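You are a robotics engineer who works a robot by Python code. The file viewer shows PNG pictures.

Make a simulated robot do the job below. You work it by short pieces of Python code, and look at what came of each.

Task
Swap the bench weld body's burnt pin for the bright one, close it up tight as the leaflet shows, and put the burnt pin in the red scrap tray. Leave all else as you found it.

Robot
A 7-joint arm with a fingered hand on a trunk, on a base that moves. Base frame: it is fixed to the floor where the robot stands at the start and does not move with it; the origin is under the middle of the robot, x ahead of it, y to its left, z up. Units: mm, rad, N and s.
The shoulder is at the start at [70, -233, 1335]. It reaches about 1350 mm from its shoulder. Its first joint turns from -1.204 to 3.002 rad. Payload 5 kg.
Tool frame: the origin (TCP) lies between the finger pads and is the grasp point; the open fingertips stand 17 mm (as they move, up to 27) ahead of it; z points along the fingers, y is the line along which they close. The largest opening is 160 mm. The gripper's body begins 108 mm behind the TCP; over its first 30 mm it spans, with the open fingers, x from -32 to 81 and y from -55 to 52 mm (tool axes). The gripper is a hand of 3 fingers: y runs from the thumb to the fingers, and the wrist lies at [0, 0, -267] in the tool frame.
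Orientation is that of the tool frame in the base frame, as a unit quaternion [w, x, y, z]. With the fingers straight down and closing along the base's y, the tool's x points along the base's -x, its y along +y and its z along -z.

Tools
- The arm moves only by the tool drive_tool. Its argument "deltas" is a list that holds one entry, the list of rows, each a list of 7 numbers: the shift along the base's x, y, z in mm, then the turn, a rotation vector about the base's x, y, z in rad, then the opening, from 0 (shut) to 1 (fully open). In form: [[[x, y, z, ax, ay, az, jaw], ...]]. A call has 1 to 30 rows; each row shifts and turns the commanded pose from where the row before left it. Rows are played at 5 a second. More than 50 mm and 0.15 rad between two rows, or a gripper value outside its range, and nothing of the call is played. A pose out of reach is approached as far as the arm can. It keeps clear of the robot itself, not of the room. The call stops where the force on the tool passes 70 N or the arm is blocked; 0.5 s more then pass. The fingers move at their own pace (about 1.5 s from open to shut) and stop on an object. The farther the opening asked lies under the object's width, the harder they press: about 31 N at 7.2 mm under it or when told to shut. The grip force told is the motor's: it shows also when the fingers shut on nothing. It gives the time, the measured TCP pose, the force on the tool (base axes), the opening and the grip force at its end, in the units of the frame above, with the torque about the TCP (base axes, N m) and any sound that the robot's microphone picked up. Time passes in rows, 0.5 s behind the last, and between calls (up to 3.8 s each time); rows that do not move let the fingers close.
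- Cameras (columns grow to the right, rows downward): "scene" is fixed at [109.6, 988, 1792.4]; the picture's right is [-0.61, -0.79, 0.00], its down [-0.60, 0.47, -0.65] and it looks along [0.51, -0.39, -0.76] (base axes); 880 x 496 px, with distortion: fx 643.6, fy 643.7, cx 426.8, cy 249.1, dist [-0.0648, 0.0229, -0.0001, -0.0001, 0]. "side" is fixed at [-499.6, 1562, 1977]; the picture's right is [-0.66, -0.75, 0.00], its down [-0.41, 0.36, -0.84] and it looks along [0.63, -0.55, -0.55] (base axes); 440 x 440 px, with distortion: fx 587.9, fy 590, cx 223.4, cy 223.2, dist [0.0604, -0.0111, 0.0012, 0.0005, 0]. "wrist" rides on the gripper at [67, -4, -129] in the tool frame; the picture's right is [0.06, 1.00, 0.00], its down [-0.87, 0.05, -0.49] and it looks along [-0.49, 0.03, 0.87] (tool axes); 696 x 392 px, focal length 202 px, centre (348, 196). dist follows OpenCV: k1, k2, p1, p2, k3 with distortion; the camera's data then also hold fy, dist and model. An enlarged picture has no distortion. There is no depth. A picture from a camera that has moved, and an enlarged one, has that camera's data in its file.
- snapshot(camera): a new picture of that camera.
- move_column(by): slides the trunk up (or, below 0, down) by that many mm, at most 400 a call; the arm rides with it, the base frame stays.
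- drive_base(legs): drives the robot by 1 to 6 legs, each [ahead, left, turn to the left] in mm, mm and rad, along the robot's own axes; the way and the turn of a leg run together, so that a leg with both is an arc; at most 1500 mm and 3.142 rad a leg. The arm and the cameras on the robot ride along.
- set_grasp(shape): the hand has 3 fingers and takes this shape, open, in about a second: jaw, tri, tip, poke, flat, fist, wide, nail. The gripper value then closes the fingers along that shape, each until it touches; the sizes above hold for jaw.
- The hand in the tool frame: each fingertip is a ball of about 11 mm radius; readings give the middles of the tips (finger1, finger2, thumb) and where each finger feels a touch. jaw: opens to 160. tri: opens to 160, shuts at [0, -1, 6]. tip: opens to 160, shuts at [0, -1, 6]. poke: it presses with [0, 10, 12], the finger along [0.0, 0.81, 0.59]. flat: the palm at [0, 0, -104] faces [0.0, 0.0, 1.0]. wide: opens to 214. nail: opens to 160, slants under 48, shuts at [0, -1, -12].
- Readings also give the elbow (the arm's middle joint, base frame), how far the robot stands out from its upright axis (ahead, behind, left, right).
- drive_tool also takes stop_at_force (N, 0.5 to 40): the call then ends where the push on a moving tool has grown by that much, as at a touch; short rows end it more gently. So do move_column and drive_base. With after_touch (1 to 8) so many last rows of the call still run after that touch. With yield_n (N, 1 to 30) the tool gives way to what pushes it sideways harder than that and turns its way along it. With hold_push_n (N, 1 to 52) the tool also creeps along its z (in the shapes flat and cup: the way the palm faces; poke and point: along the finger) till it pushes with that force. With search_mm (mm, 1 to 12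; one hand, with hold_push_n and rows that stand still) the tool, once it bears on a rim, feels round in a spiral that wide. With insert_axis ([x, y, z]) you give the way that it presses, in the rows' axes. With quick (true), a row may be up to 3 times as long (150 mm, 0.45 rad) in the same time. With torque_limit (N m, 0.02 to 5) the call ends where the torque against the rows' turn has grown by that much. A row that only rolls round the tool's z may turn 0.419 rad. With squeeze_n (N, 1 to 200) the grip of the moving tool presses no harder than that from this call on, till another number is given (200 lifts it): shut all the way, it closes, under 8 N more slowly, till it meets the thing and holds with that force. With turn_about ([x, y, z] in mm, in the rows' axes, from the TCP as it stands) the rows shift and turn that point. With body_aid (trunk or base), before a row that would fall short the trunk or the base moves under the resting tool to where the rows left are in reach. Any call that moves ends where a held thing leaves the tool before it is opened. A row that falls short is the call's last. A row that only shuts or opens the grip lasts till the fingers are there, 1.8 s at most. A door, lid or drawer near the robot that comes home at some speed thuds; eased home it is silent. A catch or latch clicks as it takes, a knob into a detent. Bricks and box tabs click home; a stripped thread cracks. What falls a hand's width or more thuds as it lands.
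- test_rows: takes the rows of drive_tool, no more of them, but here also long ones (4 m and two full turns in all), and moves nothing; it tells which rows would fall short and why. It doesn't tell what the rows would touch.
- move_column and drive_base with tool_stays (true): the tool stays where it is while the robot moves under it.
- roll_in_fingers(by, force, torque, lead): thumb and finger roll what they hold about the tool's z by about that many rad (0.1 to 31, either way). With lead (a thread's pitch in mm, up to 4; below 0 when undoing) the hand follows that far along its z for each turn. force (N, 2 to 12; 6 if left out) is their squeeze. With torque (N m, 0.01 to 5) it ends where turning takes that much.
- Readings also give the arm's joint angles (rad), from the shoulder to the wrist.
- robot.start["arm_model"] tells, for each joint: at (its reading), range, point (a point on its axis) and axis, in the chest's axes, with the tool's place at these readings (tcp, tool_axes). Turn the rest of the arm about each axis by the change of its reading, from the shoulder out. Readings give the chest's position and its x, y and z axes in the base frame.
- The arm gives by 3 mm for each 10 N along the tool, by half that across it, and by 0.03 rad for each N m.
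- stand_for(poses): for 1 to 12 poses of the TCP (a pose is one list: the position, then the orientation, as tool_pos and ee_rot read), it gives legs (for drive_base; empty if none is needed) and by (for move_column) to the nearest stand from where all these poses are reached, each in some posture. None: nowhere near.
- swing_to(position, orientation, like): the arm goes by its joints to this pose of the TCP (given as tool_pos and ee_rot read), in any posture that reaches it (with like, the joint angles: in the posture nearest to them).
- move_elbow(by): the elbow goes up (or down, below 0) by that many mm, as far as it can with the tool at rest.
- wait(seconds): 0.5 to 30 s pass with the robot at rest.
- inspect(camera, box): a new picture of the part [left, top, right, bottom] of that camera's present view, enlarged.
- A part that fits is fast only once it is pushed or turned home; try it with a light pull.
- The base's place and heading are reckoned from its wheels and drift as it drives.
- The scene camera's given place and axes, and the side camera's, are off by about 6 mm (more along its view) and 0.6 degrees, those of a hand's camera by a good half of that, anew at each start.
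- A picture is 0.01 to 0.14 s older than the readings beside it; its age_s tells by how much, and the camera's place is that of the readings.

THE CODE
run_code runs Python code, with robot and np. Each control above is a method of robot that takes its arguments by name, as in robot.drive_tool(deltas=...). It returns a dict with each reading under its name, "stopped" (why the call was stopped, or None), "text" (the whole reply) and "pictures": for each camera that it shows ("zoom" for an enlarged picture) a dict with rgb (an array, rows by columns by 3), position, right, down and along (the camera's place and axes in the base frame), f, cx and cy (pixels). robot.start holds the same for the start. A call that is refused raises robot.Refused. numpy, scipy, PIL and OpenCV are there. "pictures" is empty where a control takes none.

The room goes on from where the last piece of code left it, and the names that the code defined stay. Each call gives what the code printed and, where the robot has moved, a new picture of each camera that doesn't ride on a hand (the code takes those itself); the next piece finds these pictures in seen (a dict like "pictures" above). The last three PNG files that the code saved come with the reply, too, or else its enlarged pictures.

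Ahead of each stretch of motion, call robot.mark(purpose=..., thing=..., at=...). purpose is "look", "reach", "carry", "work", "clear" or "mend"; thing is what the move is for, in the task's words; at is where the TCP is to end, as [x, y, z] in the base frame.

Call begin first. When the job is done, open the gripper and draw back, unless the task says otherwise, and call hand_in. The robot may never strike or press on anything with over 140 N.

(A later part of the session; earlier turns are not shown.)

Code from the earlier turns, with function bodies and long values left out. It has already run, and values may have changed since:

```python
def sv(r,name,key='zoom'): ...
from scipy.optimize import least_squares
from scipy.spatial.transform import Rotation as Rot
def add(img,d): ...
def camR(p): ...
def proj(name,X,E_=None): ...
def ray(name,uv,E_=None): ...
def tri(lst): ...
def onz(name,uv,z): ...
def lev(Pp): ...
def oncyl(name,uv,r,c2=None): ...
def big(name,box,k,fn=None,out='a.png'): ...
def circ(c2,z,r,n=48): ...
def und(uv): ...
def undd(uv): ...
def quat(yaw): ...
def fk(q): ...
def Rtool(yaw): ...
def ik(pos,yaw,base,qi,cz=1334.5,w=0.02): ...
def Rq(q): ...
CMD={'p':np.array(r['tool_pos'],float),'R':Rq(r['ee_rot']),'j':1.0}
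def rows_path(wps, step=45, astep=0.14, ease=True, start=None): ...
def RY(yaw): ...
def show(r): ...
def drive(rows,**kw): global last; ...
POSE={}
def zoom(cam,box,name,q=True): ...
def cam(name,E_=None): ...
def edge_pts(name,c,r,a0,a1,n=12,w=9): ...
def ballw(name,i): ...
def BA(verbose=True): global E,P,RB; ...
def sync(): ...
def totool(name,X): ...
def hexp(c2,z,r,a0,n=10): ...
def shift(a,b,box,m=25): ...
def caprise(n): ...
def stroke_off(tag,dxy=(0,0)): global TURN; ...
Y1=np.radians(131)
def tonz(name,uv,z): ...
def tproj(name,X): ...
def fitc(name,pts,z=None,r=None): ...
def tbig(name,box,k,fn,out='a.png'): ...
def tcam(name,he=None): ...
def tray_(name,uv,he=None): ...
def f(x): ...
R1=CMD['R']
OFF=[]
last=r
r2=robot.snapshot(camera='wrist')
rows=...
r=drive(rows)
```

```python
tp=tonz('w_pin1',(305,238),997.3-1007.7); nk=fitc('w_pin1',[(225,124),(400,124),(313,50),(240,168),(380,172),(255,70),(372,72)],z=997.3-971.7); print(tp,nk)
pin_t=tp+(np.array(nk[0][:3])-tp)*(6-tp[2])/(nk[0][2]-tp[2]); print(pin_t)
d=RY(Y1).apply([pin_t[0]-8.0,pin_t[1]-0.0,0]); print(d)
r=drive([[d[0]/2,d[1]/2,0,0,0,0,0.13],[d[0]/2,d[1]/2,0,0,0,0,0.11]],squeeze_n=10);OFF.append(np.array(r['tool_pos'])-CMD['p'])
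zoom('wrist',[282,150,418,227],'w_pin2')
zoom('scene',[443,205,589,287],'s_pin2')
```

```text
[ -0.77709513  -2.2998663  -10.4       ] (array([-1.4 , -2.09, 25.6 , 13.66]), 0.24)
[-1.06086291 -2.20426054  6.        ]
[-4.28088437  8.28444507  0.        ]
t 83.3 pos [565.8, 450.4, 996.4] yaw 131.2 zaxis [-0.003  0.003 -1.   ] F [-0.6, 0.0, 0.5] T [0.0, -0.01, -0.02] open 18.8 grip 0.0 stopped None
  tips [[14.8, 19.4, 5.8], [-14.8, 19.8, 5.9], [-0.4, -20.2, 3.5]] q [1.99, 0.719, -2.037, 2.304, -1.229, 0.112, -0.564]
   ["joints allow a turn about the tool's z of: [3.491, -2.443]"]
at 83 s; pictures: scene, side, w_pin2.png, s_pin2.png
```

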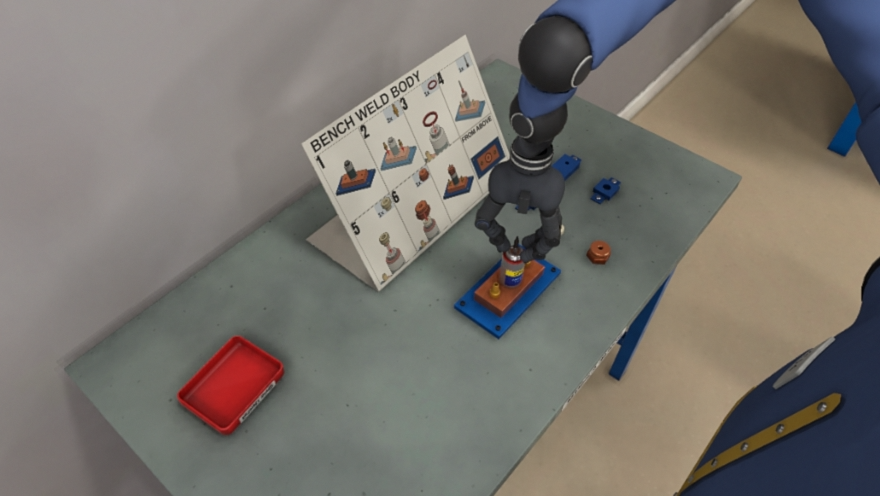

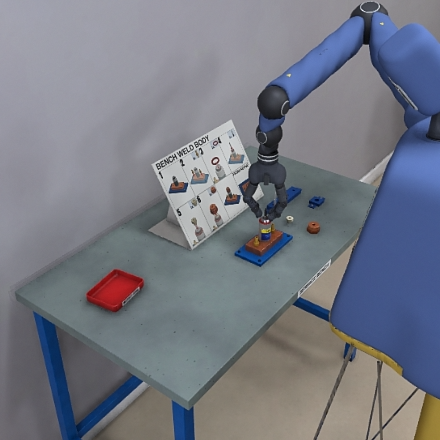

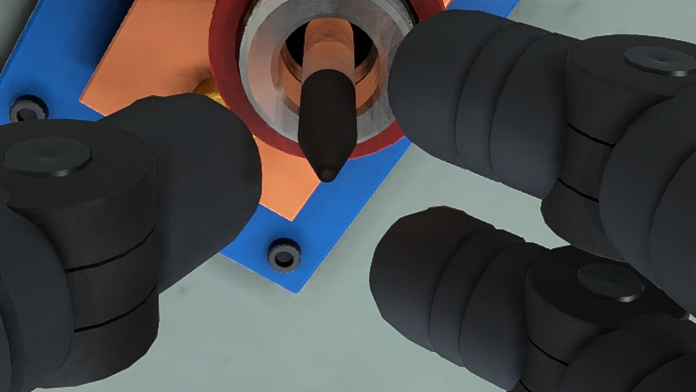

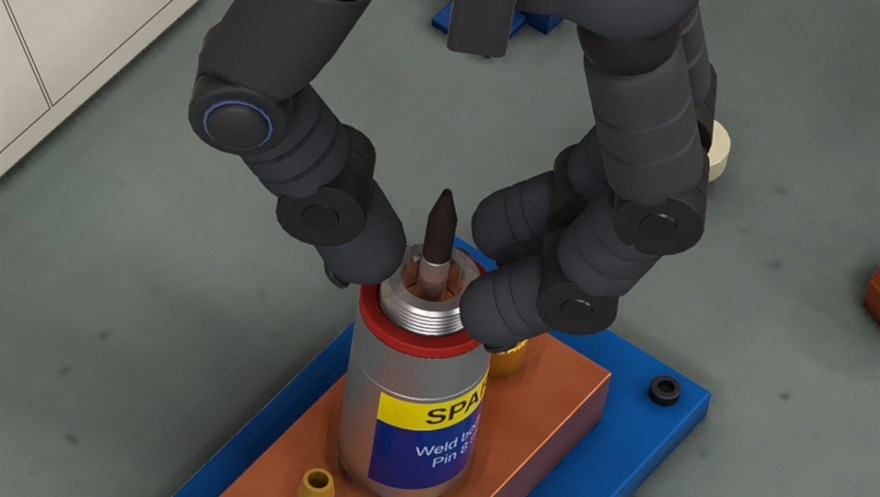

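```python
print(tonz('w_pin2',(326,174),997-1007.7))
r=drive([[0,0,0,0,0,0,0.0]]*4,squeeze_n=10);OFF.append(np.array(r['tool_pos'])-CMD['p'])
zoom('wrist',[282,135,418,212],'w_pin3')
zoom('scene',[443,205,589,287],'s_pin3')
zoom('side',[228,185,302,259],'d_pin3')
```

```text
[  8.74315177  -0.09327639 -10.7       ]
t 85.9 pos [563.0, 449.3, 998.5] yaw 131.2 zaxis [-0.003  0.003 -1.   ] F [-0.3, 0.6, 0.2] T [-0.03, 0.02, 0.02] open 0.1 grip 10.1 stopped None
  tips [[15.4, 10.3, 6.7], [-14.9, 3.2, 3.6], [0.0, -11.1, 3.6]] q [1.99, 0.719, -2.037, 2.307, -1.23, 0.112, -0.562]
   ['mean force: [-0.03, -0.26, 0.06]', 'touch: [[11.4, 2.8, 5.5], -, [4.7, -2.9, 4.2]]', "joints allow a turn about the tool's z of: [3.491, -2.443]"]
at 86 s; pictures: scene, side, w_pin3.png, s_pin3.png, d_pin3.png
```

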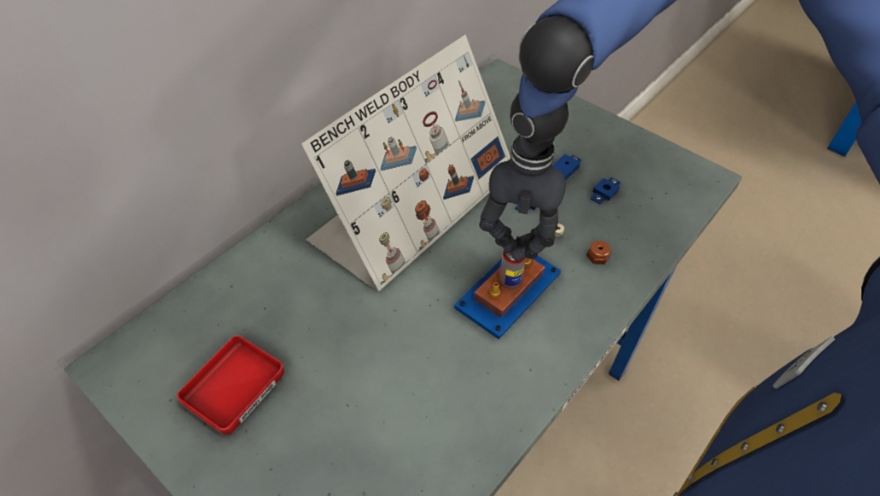

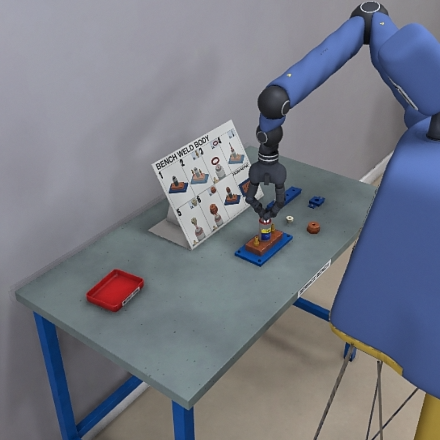

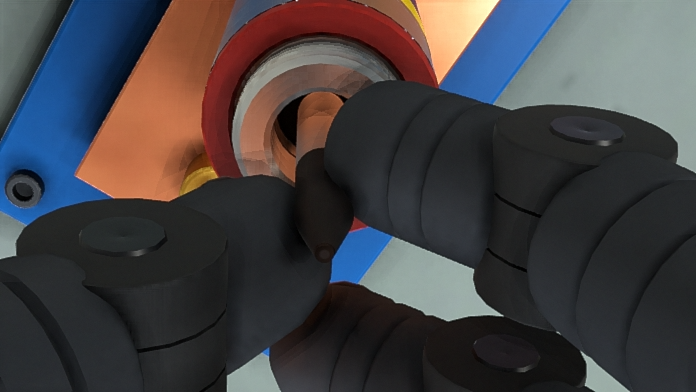

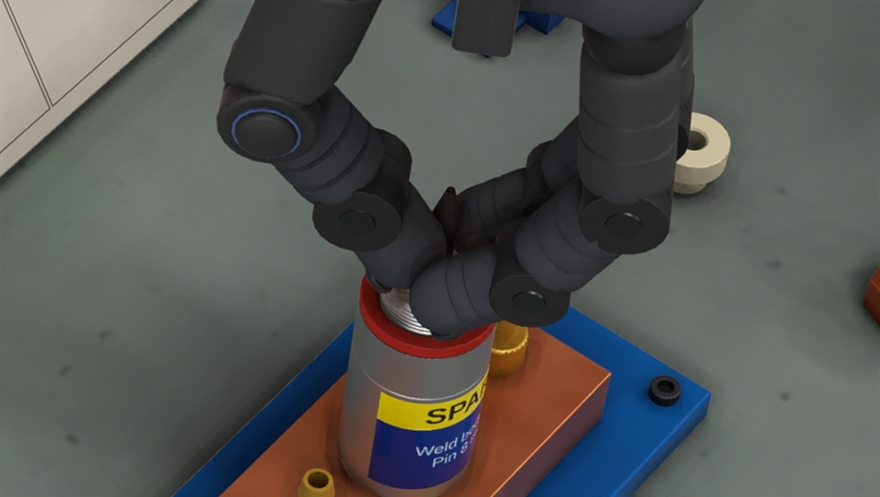

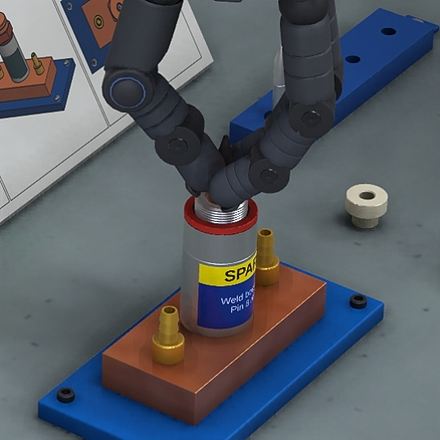

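```python
PIN_OUT=(CMD['p'].copy(),np.array(last['tool_pos']))
robot.mark(purpose='carry',thing='burnt pin to the red scrap tray',at=[680,915,925])
r=drive([[0,0,4,0,0,0,0]]+[[0,0,8,0,0,0,0]]*5+[[0,0,6,0,0,0,0]]);OFF.append(np.array(r['tool_pos'])-CMD['p'])
zoom('wrist',[282,115,418,192],'w_pin4')
zoom('scene',[443,195,589,277],'s_pin4')
zoom('side',[228,170,302,244],'d_pin4')
```

```text
t 87.7 pos [566.5, 449.6, 1046.2] yaw 131.2 zaxis [-0.003  0.003 -1.   ] F [-0.6, 0.8, -0.2] T [0.02, 0.01, -0.03] open 0.1 grip 10.0 stopped None
  tips [[15.4, 10.3, 6.7], [-14.9, 3.2, 3.6], [0.4, -10.3, 3.6]] q [2.063, 0.731, -2.0, 2.314, -1.262, 0.204, -0.559]
   ['touch: [[10.9, 3.0, 6.4], -, [3.8, -2.9, 5.0]]', "joints allow a turn about the tool's z of: [3.491, -2.443]"]
at 88 s; pictures: scene, side, w_pin4.png, s_pin4.png, d_pin4.png
```

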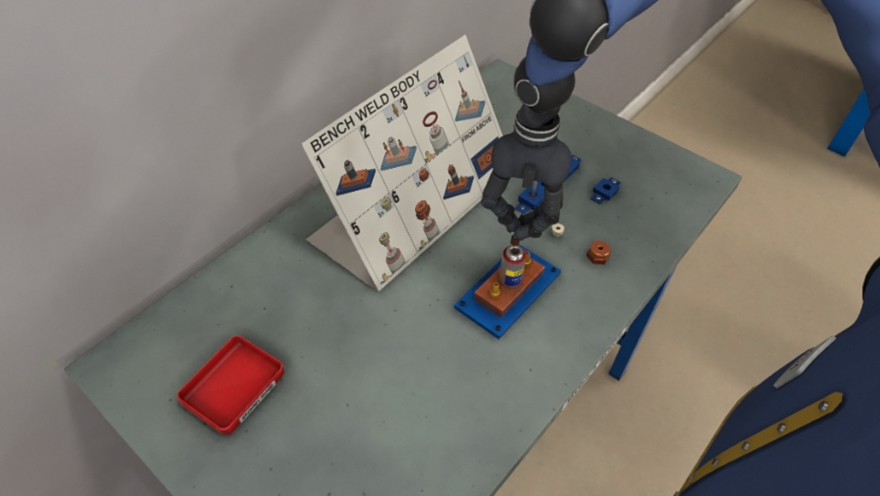

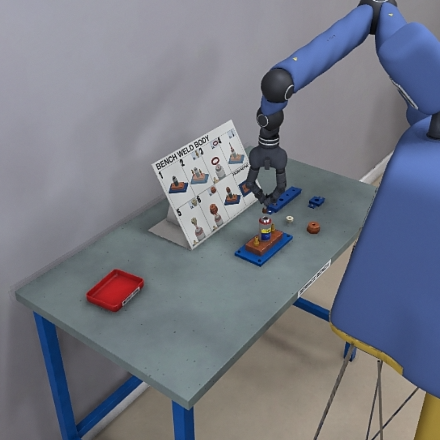

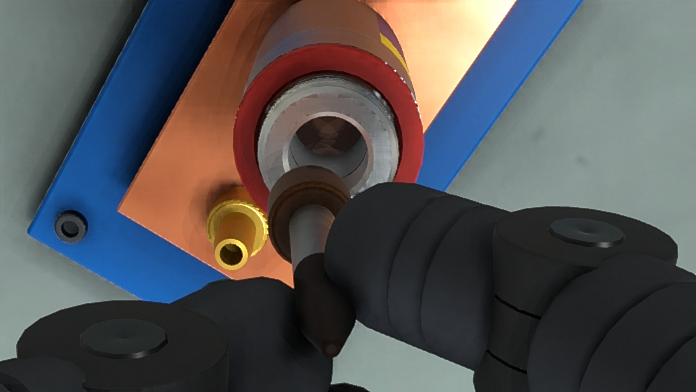

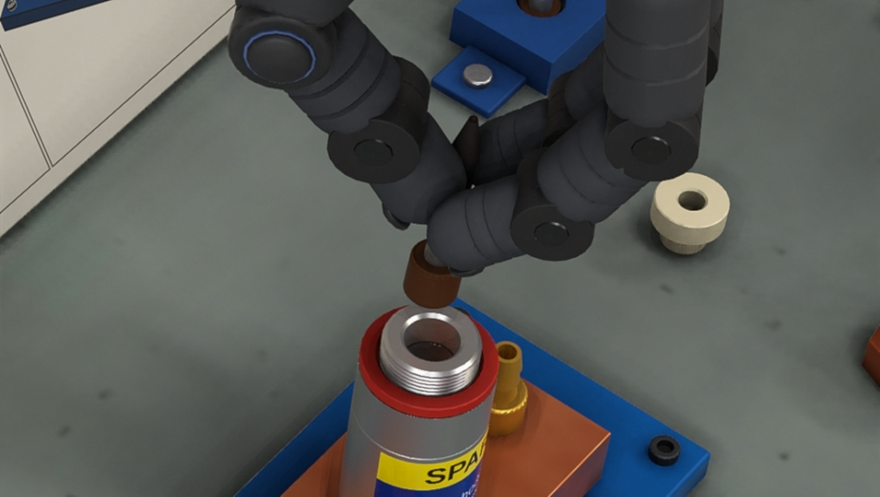

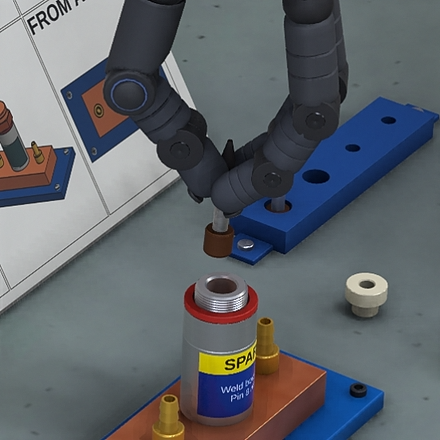

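```python
def wray(name,uv,pose=None):
    p,R=pose or POSE[name][:2]; c,d=tray_(name,uv); return p+R.apply(c),R.apply(d)
def tri2(rays):
    A=np.zeros((3,3));b=np.zeros(3)
    for c,d in rays: M=np.eye(3)-np.outer(d,d); A+=M;b+=M@c
    X=np.linalg.solve(A,b); return X,[round(float(np.linalg.norm(np.cross(X-c,d))),2) for c,d in rays]
# hand position from the neck seen in the same wrist picture
nk=fitc('w_pin4',[(258,142),(398,142),(328,82),(275,103),(380,103),(266,172),(392,168)],r=13.66);print(nk)
Rw=POSE['w_pin4'][1]; pw=np.array([571.8,443.0,971.7])-Rw.apply(nk[0][:3]); print(pw,CMD['p'])
tipw,e=tri2([wray('w_pin4',(331,349),(pw,Rw)),ray('s_pin4',(473,119)),ray('d_pin4',(230,140))]);print(tipw,e)
hw,e=tri2([wray('w_pin4',(310,218),(pw,Rw)),ray('s_pin4',(435,260)),ray('d_pin4',(219,229))]);print(hw,e)
v=(tipw-hw);print(np.linalg.norm(v),v/np.linalg.norm(v),Rw.inv().apply(v/np.linalg.norm(v)))
for uv in [(205,158),(452,140),(486,270),(248,280)]: print(onz('w_tray1',uv,884).round())
u=np.array([0.33,-0.944,0]); TC=np.array([689.,924.,0])
YT=np.radians(115)
def lean(a,yaw): return Rot.from_rotvec(np.cross([0,0,1],u)*np.radians(a))*RY(yaw)
Rt=lean(32,YT)
head_t=np.array([8,-2,52.]); tgt=TC-24*u+np.array([0,0,863+4+8])-Rt.apply(head_t); print(tgt)
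rows=rows_path([((575,520,1062),lean(3,np.radians(129)),0),((610,740,1035),lean(17,np.radians(122)),0),((675,890,975),lean(30,np.radians(116)),0),(tgt+[0,0,18],Rt,0,35),(tgt,Rt,0,18)])
print(len(rows),robot.test_rows(deltas=[rows])['text'])
```

```text
(array([  51.77,   -1.07, -126.6 ,   13.66]), 0.0)
[536.52104225 481.67114947 845.33238097] [ 566.01911563  449.88444507 1049.        ]
[ 598.42457995  413.42958029 1029.21096916] [2.61, 7.07, 6.42]
[585.8056326  430.66159791 989.73114642] [1.92, 4.36, 4.07]
44.88693204016792 [ 0.28112742 -0.38389832  0.87953934] [ 0.47007343  0.04140968 -0.88165538]
[673. 847. 884.]
[627. 972. 884.]
[ 726. 1009.  884.]
[769. 879. 884.]
[685.36897407 925.93542656 923.21060607]
14 every row is in reach
fingertips at the last pose, as now bent (base frame): [[680.0, 914.0, 907.0], [675.0, 938.0, 926.0], [693.0, 932.0, 919.0]]
at 88 s; pictures: scene, side
```

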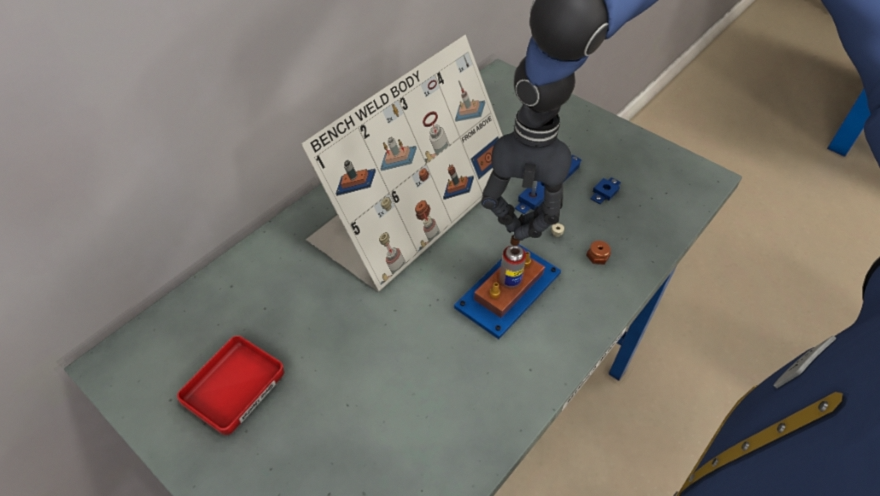

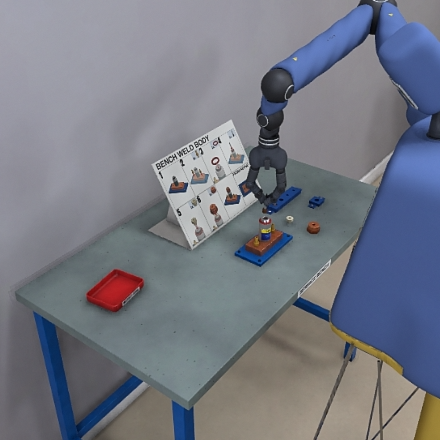

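```python
nk=fitc('w_pin4',[(258,142),(398,142),(328,82),(275,103),(380,103),(266,172),(392,168)],z=1047-971.7);print(nk)
pw=np.array([571.8,443.0,971.7])-Rw.apply(nk[0][:3]); print(pw,CMD['p'])
tipw,e=tri2([wray('w_pin4',(331,349),(pw,Rw)),ray('s_pin4',(473,119)),ray('d_pin4',(230,140))]);print(tipw,e,Rw.inv().apply(tipw-pw))
hw,e=tri2([wray('w_pin4',(310,218),(pw,Rw)),ray('s_pin4',(435,260)),ray('d_pin4',(219,229))]);print(hw,e,Rw.inv().apply(hw-pw))
v=(tipw-hw);print(np.linalg.norm(v),v/np.linalg.norm(v),Rw.inv().apply(v/np.linalg.norm(v)))
print('label',tri([('s_tray0',(467,384)),('d_tray0',(263,281)),('w_tray1',(404,132))]),tri([('s_tray0',(475,402)),('d_tray0',(265,305)),('w_tray1',(408,111))]))
Q=np.array([onz('s_tray0',uv,884) for uv in [(460,44),(650,163),(405,432),(211,292)]]);print(Q.round(),Q.mean(0))
```

```text
(array([10.87, -0.59, 75.3 , 13.43]), 0.28)
[ 564.40476331  450.52514274 1047.04771198] [ 566.01911563  449.88444507 1049.        ]
[ 571.17112749  442.31820092 1060.35959167] [0.14, 0.29, 0.2] [ 10.57223409   0.3172467  -13.35930163]
[ 572.48008562  446.39216054 1006.83679731] [0.14, 0.48, 0.4] [ 8.60993127 -3.34300616 40.17341688]
53.69357535877096 [-0.0243783  -0.07587425  0.99681934] [ 0.03654632  0.06816929 -0.99700417]
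label [631.29734477 946.58001212 879.91197718] [631.60203075 946.68961639 864.95848124]
[[ 766.  880.  884.]
 [ 670.  846.  884.]
 [ 626.  974.  884.]
 [ 723. 1007.  884.]] [696.13127914 926.85255789 884.        ]
at 88 s; pictures: none, as the robot has not moved
```

```python
TC=np.array([697.,927.,0]); head_t=np.array([8.2,-4.1,52.2]); tgt=TC-24*u+np.array([0,0,862+4+9])-Rt.apply(head_t); print(tgt)
robot.mark(purpose='carry',thing='burnt pin to the red scrap tray',at=[float(x) for x in (tgt-[0,0,9]).round()])
rows=rows_path([((575,520,1064),lean(3,np.radians(129)),0,38),((612,740,1035),lean(17,np.radians(122)),0),((682,895,972),lean(30,np.radians(116)),0),(tgt+[0,0,16],Rt,0,30),(tgt,Rt,0,16)])
r=drive(rows)
zoom('scene',[160,325,306,445],'s_tray2')
zoom('side',[78,245,152,319],'d_tray2')
zoom('wrist',[262,110,438,209],'w_tray2')
```

```text
[691.41564096 928.13067939 923.37453208]
t 91.2 pos [689.9, 928.4, 920.8] yaw 114.1 zaxis [-0.173  0.504 -0.846] F [0.6, 0.1, -0.5] T [-0.04, -0.03, -0.02] open 0.1 grip 10.0 stopped None
  tips [[15.7, 8.6, 6.0], [-14.9, 3.2, 3.6], [0.6, -11.0, 4.4]] q [1.593, 0.195, -1.833, 1.492, -0.789, 0.248, -0.44]
   ['touch: [[10.7, 3.0, 6.0], -, [5.5, -4.1, 5.1]]', "joints allow a turn about the tool's z of: [3.665, -2.967]"]
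at 91 s; pictures: scene, side, s_tray2.png, d_tray2.png, w_tray2.png
```

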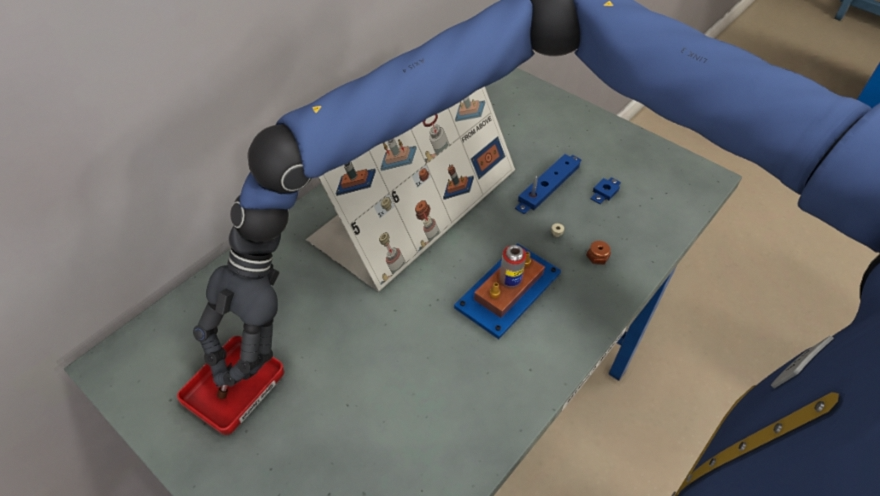

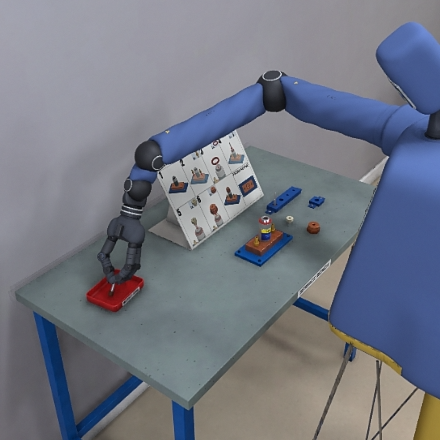

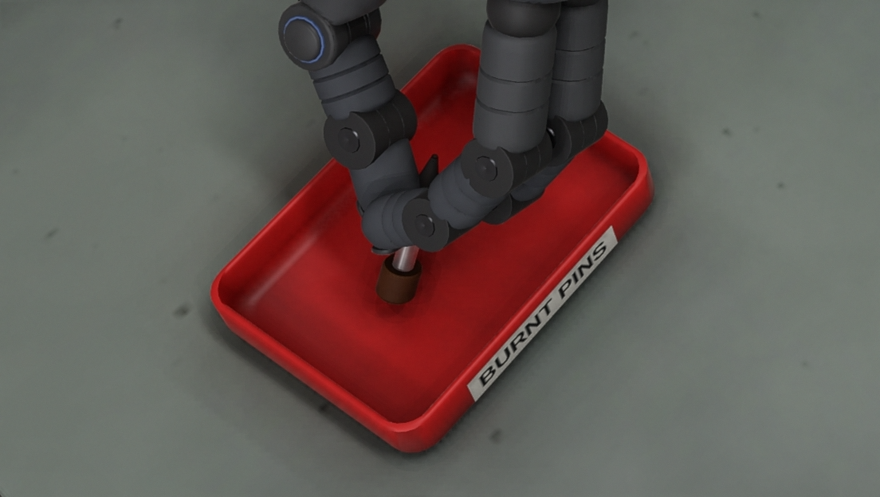

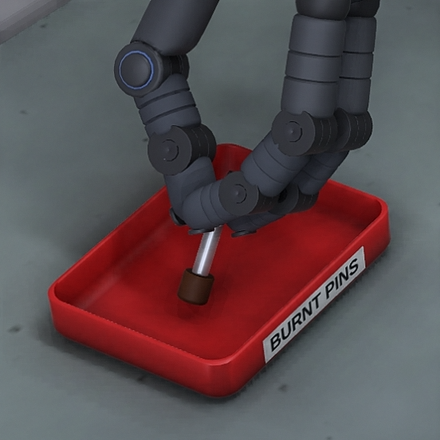

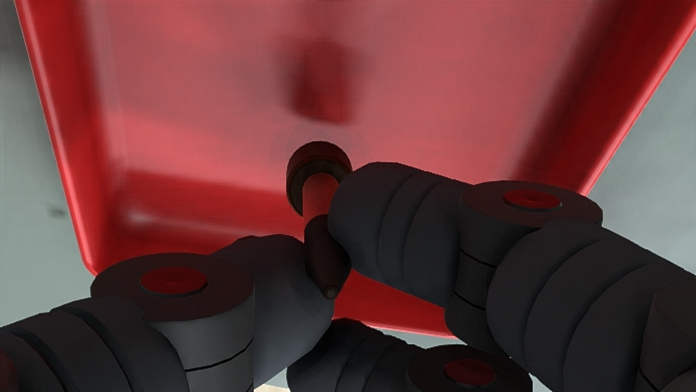

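```python
r=drive([[0,0,-2,0,0,0,0]]*5,stop_at_force=1.5)
if r['stopped']: 
    Rk=CMD['R']; sync(); CMD['R']=Rk
robot.mark(purpose='clear',thing='burnt pin',at=[float(x) for x in (CMD['p']+[0,-15,55]).round()])
r=drive([[0,0,0,0,0,0,0.2],[0,0,0,0,0,0,0.2],[0,0,0,0,0,0,0.2],[1,-4,18,0,0,0,0.2],[0,-12,38,0,0,0,0.2]])
zoom('scene',[160,325,306,445],'s_tray3')
zoom('side',[78,245,152,319],'d_tray3')
```

```text
t 92.7 pos [690.0, 927.9, 915.8] yaw 114.2 zaxis [-0.175  0.505 -0.845] F [0.9, -0.2, 0.2] T [0.0, -0.03, 0.02] open 0.1 grip 10.2 stopped stopped in row 5: the force on the tool changed by as much as was asked; the commanded pose now lies on the row's line, as far along as the tool got
  tips [[15.7, 8.6, 6.0], [-14.9, 3.2, 3.6], [0.6, -11.0, 4.4]] q [1.588, 0.195, -1.834, 1.491, -0.785, 0.244, -0.443]
   ['touch: [[11.3, 2.8, 6.3], -, [5.1, -3.1, 5.3]]', "joints allow a turn about the tool's z of: [3.665, -2.967]", "stopped in row 5: the force on the tool changed by as much as was asked; the commanded pose now lies on the row's line, as far along as the tool got"]
t 95.8 pos [690.9, 910.6, 971.0] yaw 114.2 zaxis [-0.175  0.505 -0.845] F [-0.5, -0.1, -0.3] T [-0.01, 0.01, 0.01] open 32.5 grip 0.0 stopped None
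  tips [[15.6, 26.0, 6.3], [-14.2, 25.6, 6.0], [0.5, -26.9, 4.2]] q [1.642, 0.236, -1.796, 1.545, -0.831, 0.271, -0.415]
   ["joints allow a turn about the tool's z of: [3.665, -2.967]"]
at 96 s; pictures: scene, side, s_tray3.png, d_tray3.png
```

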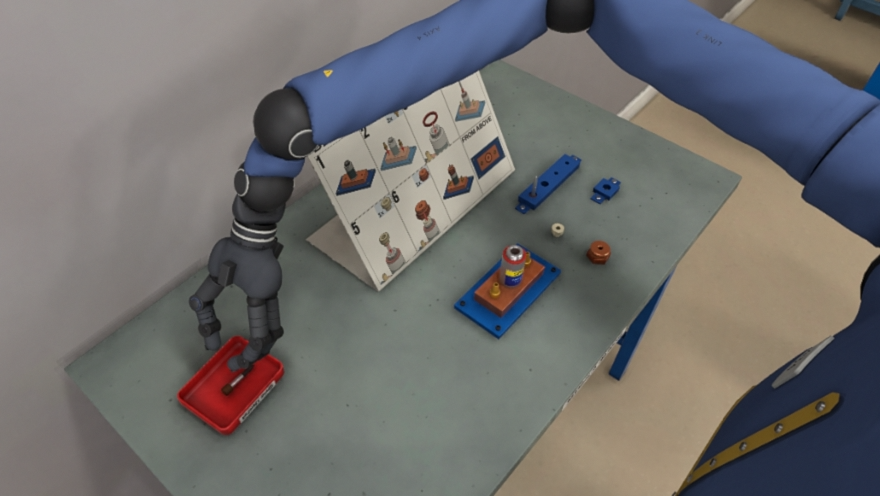

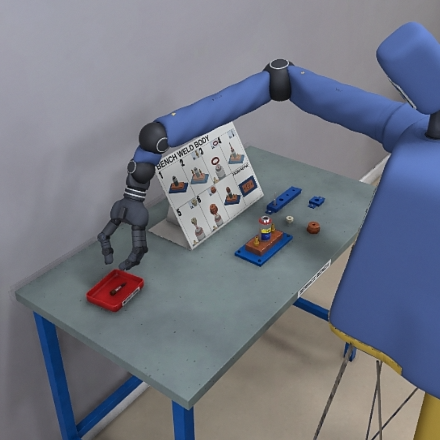

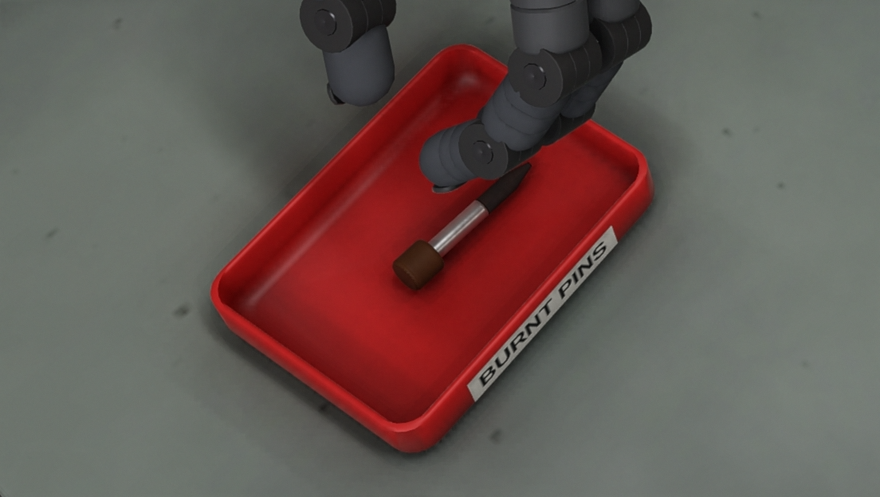

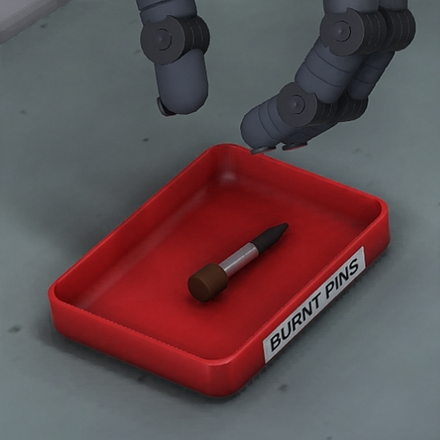

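```python
def align(vt,R):
    w=R.apply(vt/np.linalg.norm(vt)); a=np.cross(w,[0,0,1]); s=np.linalg.norm(a)
    return Rot.from_rotvec(a/s*np.arcsin(s))*R
RP=align(np.array([0.0365,0.068,-0.997]),RY(Y1))
G=np.array([9.2,-0.6,5.2])
PB=np.array([712.4,249.6,906.8]); tgt=PB-RP.apply(G); print(tgt)
robot.mark(purpose='reach',thing='bright pin',at=[float(x) for x in tgt.round()])
from scipy.spatial.transform import Slerp
sl=Slerp([0,1],Rot.from_quat([CMD['R'].as_quat(),RP.as_quat()]))
rows=rows_path([((640,740,1035),sl(0.35),0.18),((625,470,1050),sl(0.75),0.16),((690,295,1000),sl(1.0),0.14),(tgt+[0,0,50],RP,0.13,32),(tgt+[0,0,14],RP,0.13,18),(tgt,RP,0.12,14)])
print(len(rows),robot.test_rows(deltas=[rows])['text'])
r=drive(rows)
zoom('wrist',[282,135,418,212],'w_bp0')
zoom('scene',[465,140,611,222],'s_bp0')
zoom('side',[240,150,314,224],'d_bp0')
```

```text
[706.04973511 256.51426588 911.68948496]
22 every row is in reach
fingertips at the last pose, as now bent (base frame): [[697.0, 228.0, 907.0], [677.0, 250.0, 906.0], [727.0, 274.0, 905.0]]
t 101.2 pos [706.2, 256.4, 911.9] yaw 131.0 zaxis [-0.033 -0.068 -0.997] F [-0.9, -0.1, 0.6] T [0.03, -0.04, -0.02] open 19.3 grip 0.0 stopped None
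  tips [[15.2, 19.8, 5.6], [-15.1, 19.3, 6.0], [-0.8, -20.7, 4.1]] q [1.922, 0.932, -2.206, 1.957, -1.25, 0.063, -1.127]
   ["joints allow a turn about the tool's z of: [4.189, -1.92]"]
at 101 s; pictures: scene, side, w_bp0.png, s_bp0.png, d_bp0.png
```

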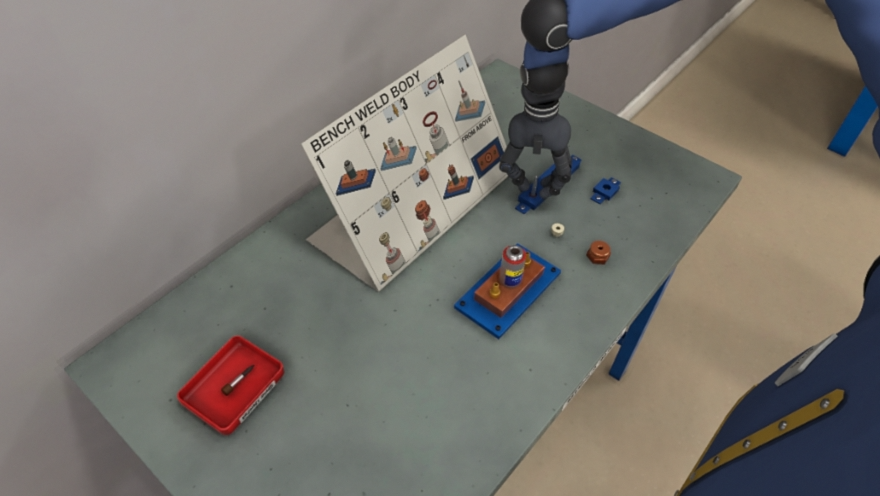

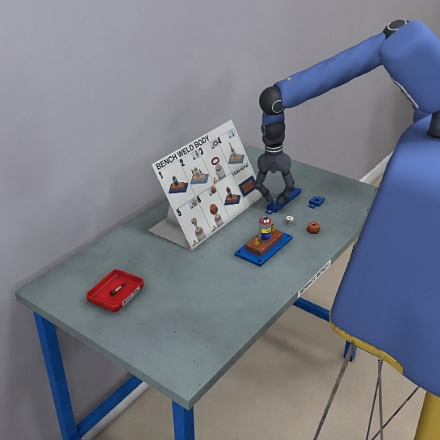

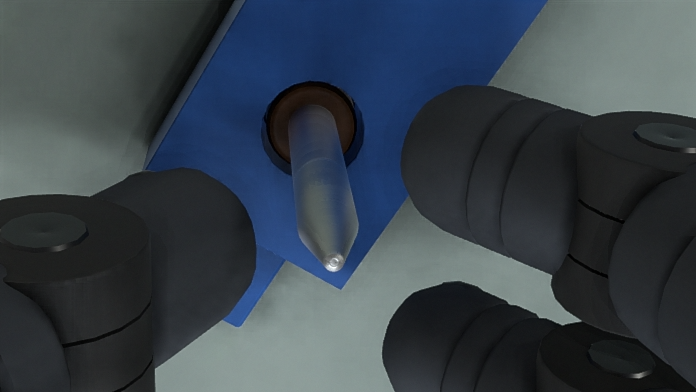

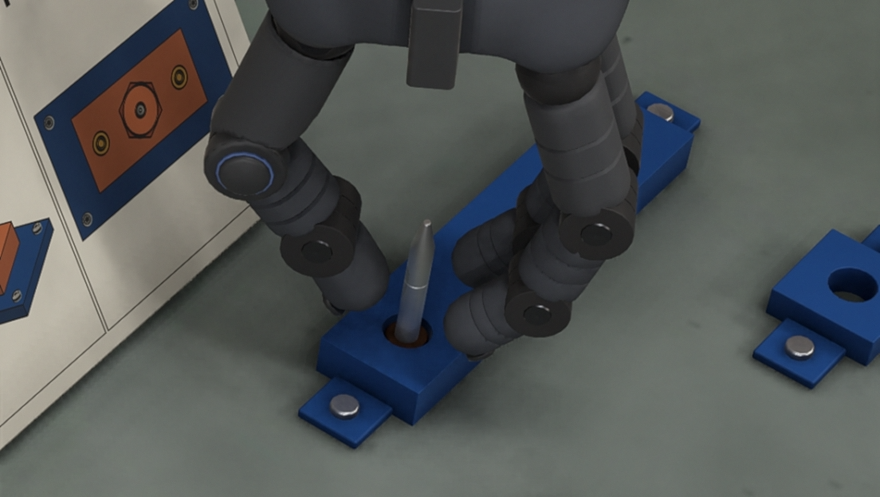

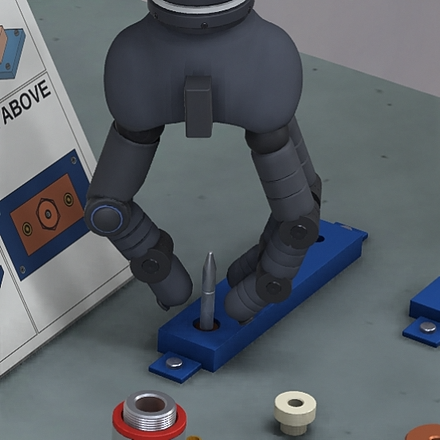

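```python
print(tonz('w_bp0',(333,263),-13.4),tonz('w_bp0',(311,122),40.2))
d=RP.apply([-0.5,0,0])
r=drive([[d[0],d[1],0,0,0,0,0.1]]+[[0,0,0,0,0,0,0.0]]*4,squeeze_n=10)
zoom('wrist',[282,135,418,212],'w_bp1')
zoom('scene',[465,140,611,222],'s_bp1')
```

```text
[  8.38271866   0.81266112 -13.4       ] [ 7.69042636 -3.02861781 40.2       ]
t 103.2 pos [705.7, 256.7, 911.5] yaw 131.0 zaxis [-0.033 -0.068 -0.997] F [-0.2, -0.3, -0.7] T [0.01, 0.02, 0.0] open 0.4 grip 9.9 stopped None
  tips [[14.6, 10.9, 5.9], [-15.0, 3.7, 3.9], [-0.2, -10.0, 4.0]] q [1.922, 0.932, -2.206, 1.958, -1.248, 0.063, -1.127]
   ['mean force: [0.16, 0.1, 0.03]', 'touch: [[11.4, 4.1, 5.4], -, [4.3, -2.2, 5.2]]', "joints allow a turn about the tool's z of: [4.189, -1.92]"]
at 103 s; pictures: scene, side, w_bp1.png, s_bp1.png
```

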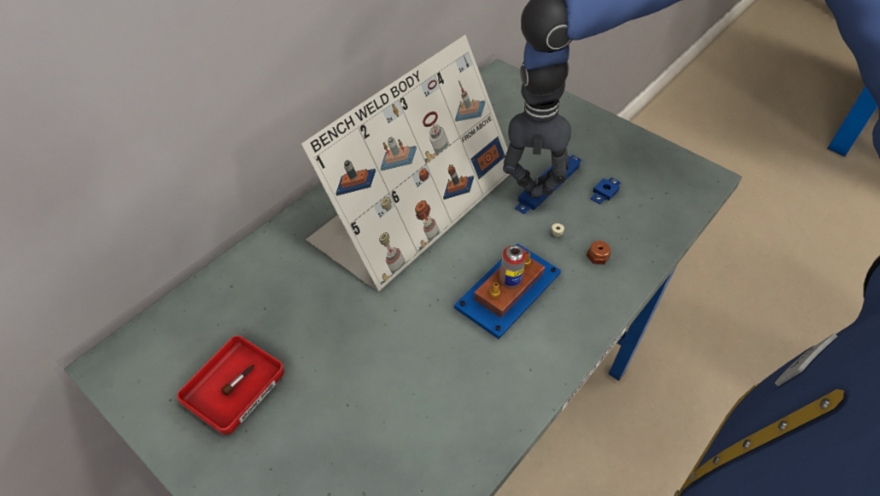

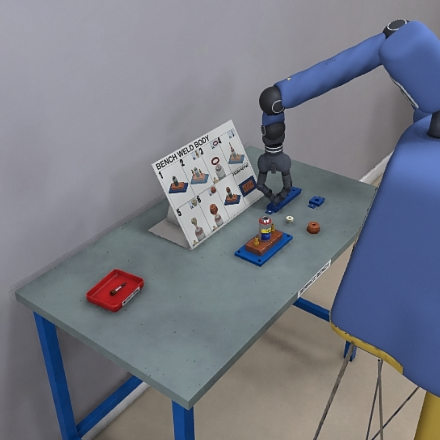

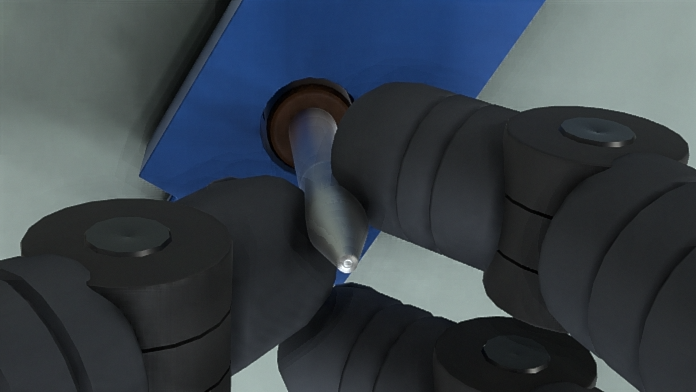

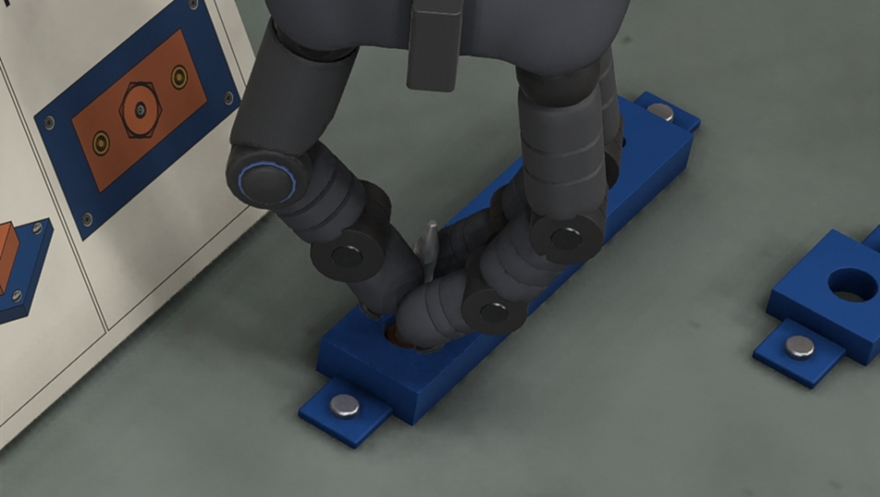

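```python
hb=np.array([7.9,-3.8,52.3]); tgt=np.array([571.8,443.0,985])-RP.apply(hb); print(tgt)
robot.mark(purpose='carry',thing='bright pin into the weld body',at=[float(x) for x in (tgt-[0,0,42]).round()])
p=CMD['p'].copy()
rows=rows_path([(p+[0,0,4],RP,0,4),(p+[0,0,28],RP,0,8),(p+[-6,8,55],RP,0,30),((655,325,1025),RP,0,38),((590,415,1056),RP,0,38),(tgt+[4,-5,12],RP,0,22),(tgt,RP,0,14)])
r=drive(rows)
zoom('wrist',[282,115,418,192],'w_bp2')
zoom('scene',[443,195,589,277],'s_bp2')
zoom('side',[228,170,302,244],'d_bp2')
```

```text
[ 565.18051686  450.2420759  1037.11405549]
t 106.7 pos [567.2, 449.6, 1035.2] yaw 131.0 zaxis [-0.03  -0.072 -0.997] F [0.2, -0.5, -0.3] T [0.02, 0.02, -0.03] open 0.2 grip 9.8 stopped None
  tips [[15.1, 10.3, 6.0], [-15.0, 3.7, 3.9], [-0.2, -10.0, 4.0]] q [2.086, 0.653, -2.073, 2.279, -1.248, 0.234, -0.546]
   ['touch: [[10.7, 3.8, 5.4], -, [4.4, -1.9, 5.0]]', "joints allow a turn about the tool's z of: [3.491, -2.443]"]
at 107 s; pictures: scene, side, w_bp2.png, s_bp2.png, d_bp2.png
```

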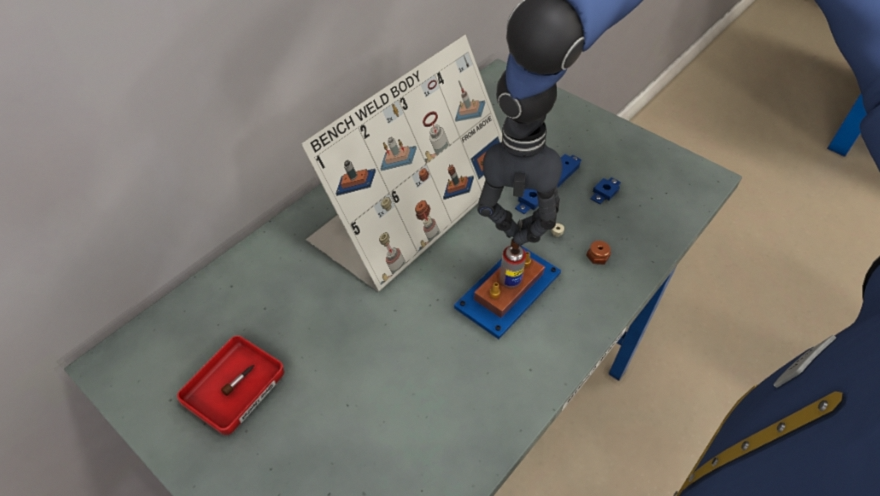

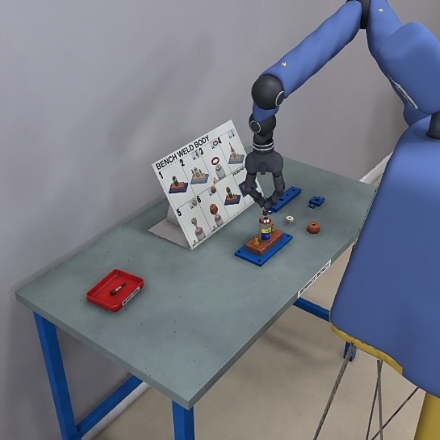

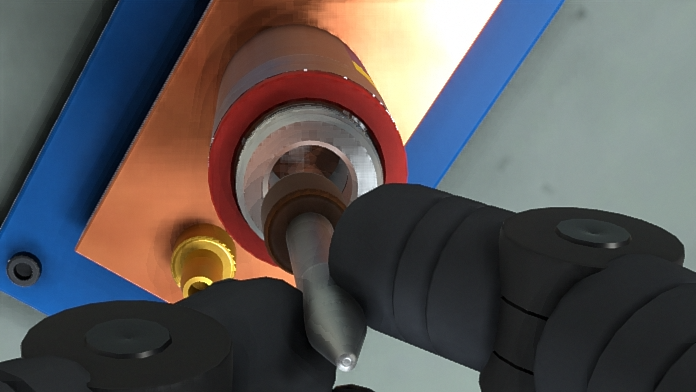

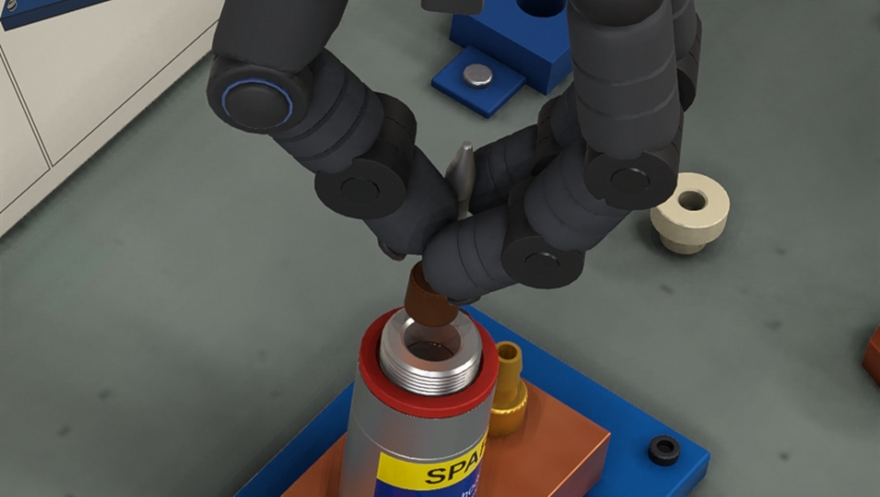

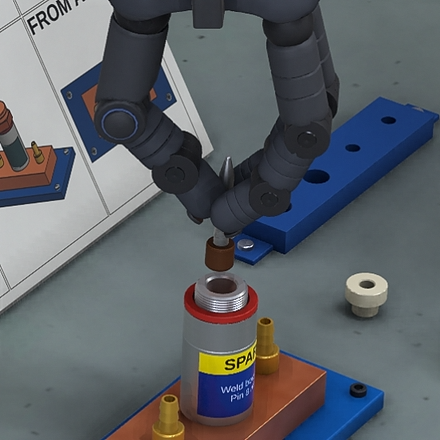

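```python
def wpose(name,uvs,Xs,R=None,z=None):
    R=R or POSE[name][1]; p0=POSE[name][0]
    def f(x):
        r=[(tproj(name,R.inv().apply(np.asarray(X)-x))-uv) for uv,X in zip(uvs,Xs)]
        return np.concatenate(r+[(x-p0)/np.array([3,3,1.0])])
    return least_squares(f,p0).x,R
NK=np.array([571.8,443.0,971.7])
print('bore by scene/side',onz('s_pin4',(432,337),971.7),onz('d_pin4',(222,286),971.7))
pw,Rw=wpose('w_bp2',[(310,181)],[NK]); print(pw,CMD['p'])
tipw,e=tri2([wray('w_bp2',(346,362),(pw,Rw)),ray('s_bp2',(467.5,145)),ray('d_bp2',(229,158))]);print(tipw,e,Rw.inv().apply(tipw-pw))
hw,e=tri2([wray('w_bp2',(304,230),(pw,Rw)),ray('s_bp2',(435,281)),ray('d_bp2',(220.5,243))]);print(hw,e,Rw.inv().apply(hw-pw))
v=(tipw-hw);Lp=np.linalg.norm(v);v/=Lp;print(Lp,v)
def circ3(c,n,r,N=40):
    a=np.cross(n,[1,0,0]);a/=np.linalg.norm(a);b=np.cross(n,a);t=np.linspace(0,2*np.pi,N,endpoint=False);return c+r*(np.outer(np.cos(t),a)+np.outer(np.sin(t),b))
ov=[(circ3(hw,v,7.3),(0,255,0)),(circ3(hw-12*v,v,7.3),(0,255,255)),(circ(NK,971.7,8.0),(255,255,0)),(circ(NK,971.2,13.3),(255,0,255))]
tbig('w_bp2',[200,80,420,380],3.2,[(Rw.inv().apply(q-pw),c) for q,c in ov],'a.png')
big('s_bp2',[370,240,500,400],6,ov,'b.png');big('d_bp2',[185,220,260,320],9,ov,'c.png');
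```

```text
bore by scene/side [572.08408837 443.0703115  971.7       ] [570.49544337 444.06463241 971.7       ]
[ 565.72873456  451.0907085  1035.26257261] [ 565.18051686  450.2420759  1037.11405549]
[ 570.80393083  443.17486785 1050.58507877] [0.22, 0.67, 0.67] [  9.8191559    2.42733433 -14.86235415]
[572.29054281 445.36952513 997.74339877] [0.32, 0.51, 0.63] [ 7.33891705 -3.83343812 37.61545854]
52.90812490065929 [-0.02809799 -0.04148053  0.99874415]
at 107 s; pictures: a.png, b.png, c.png
```

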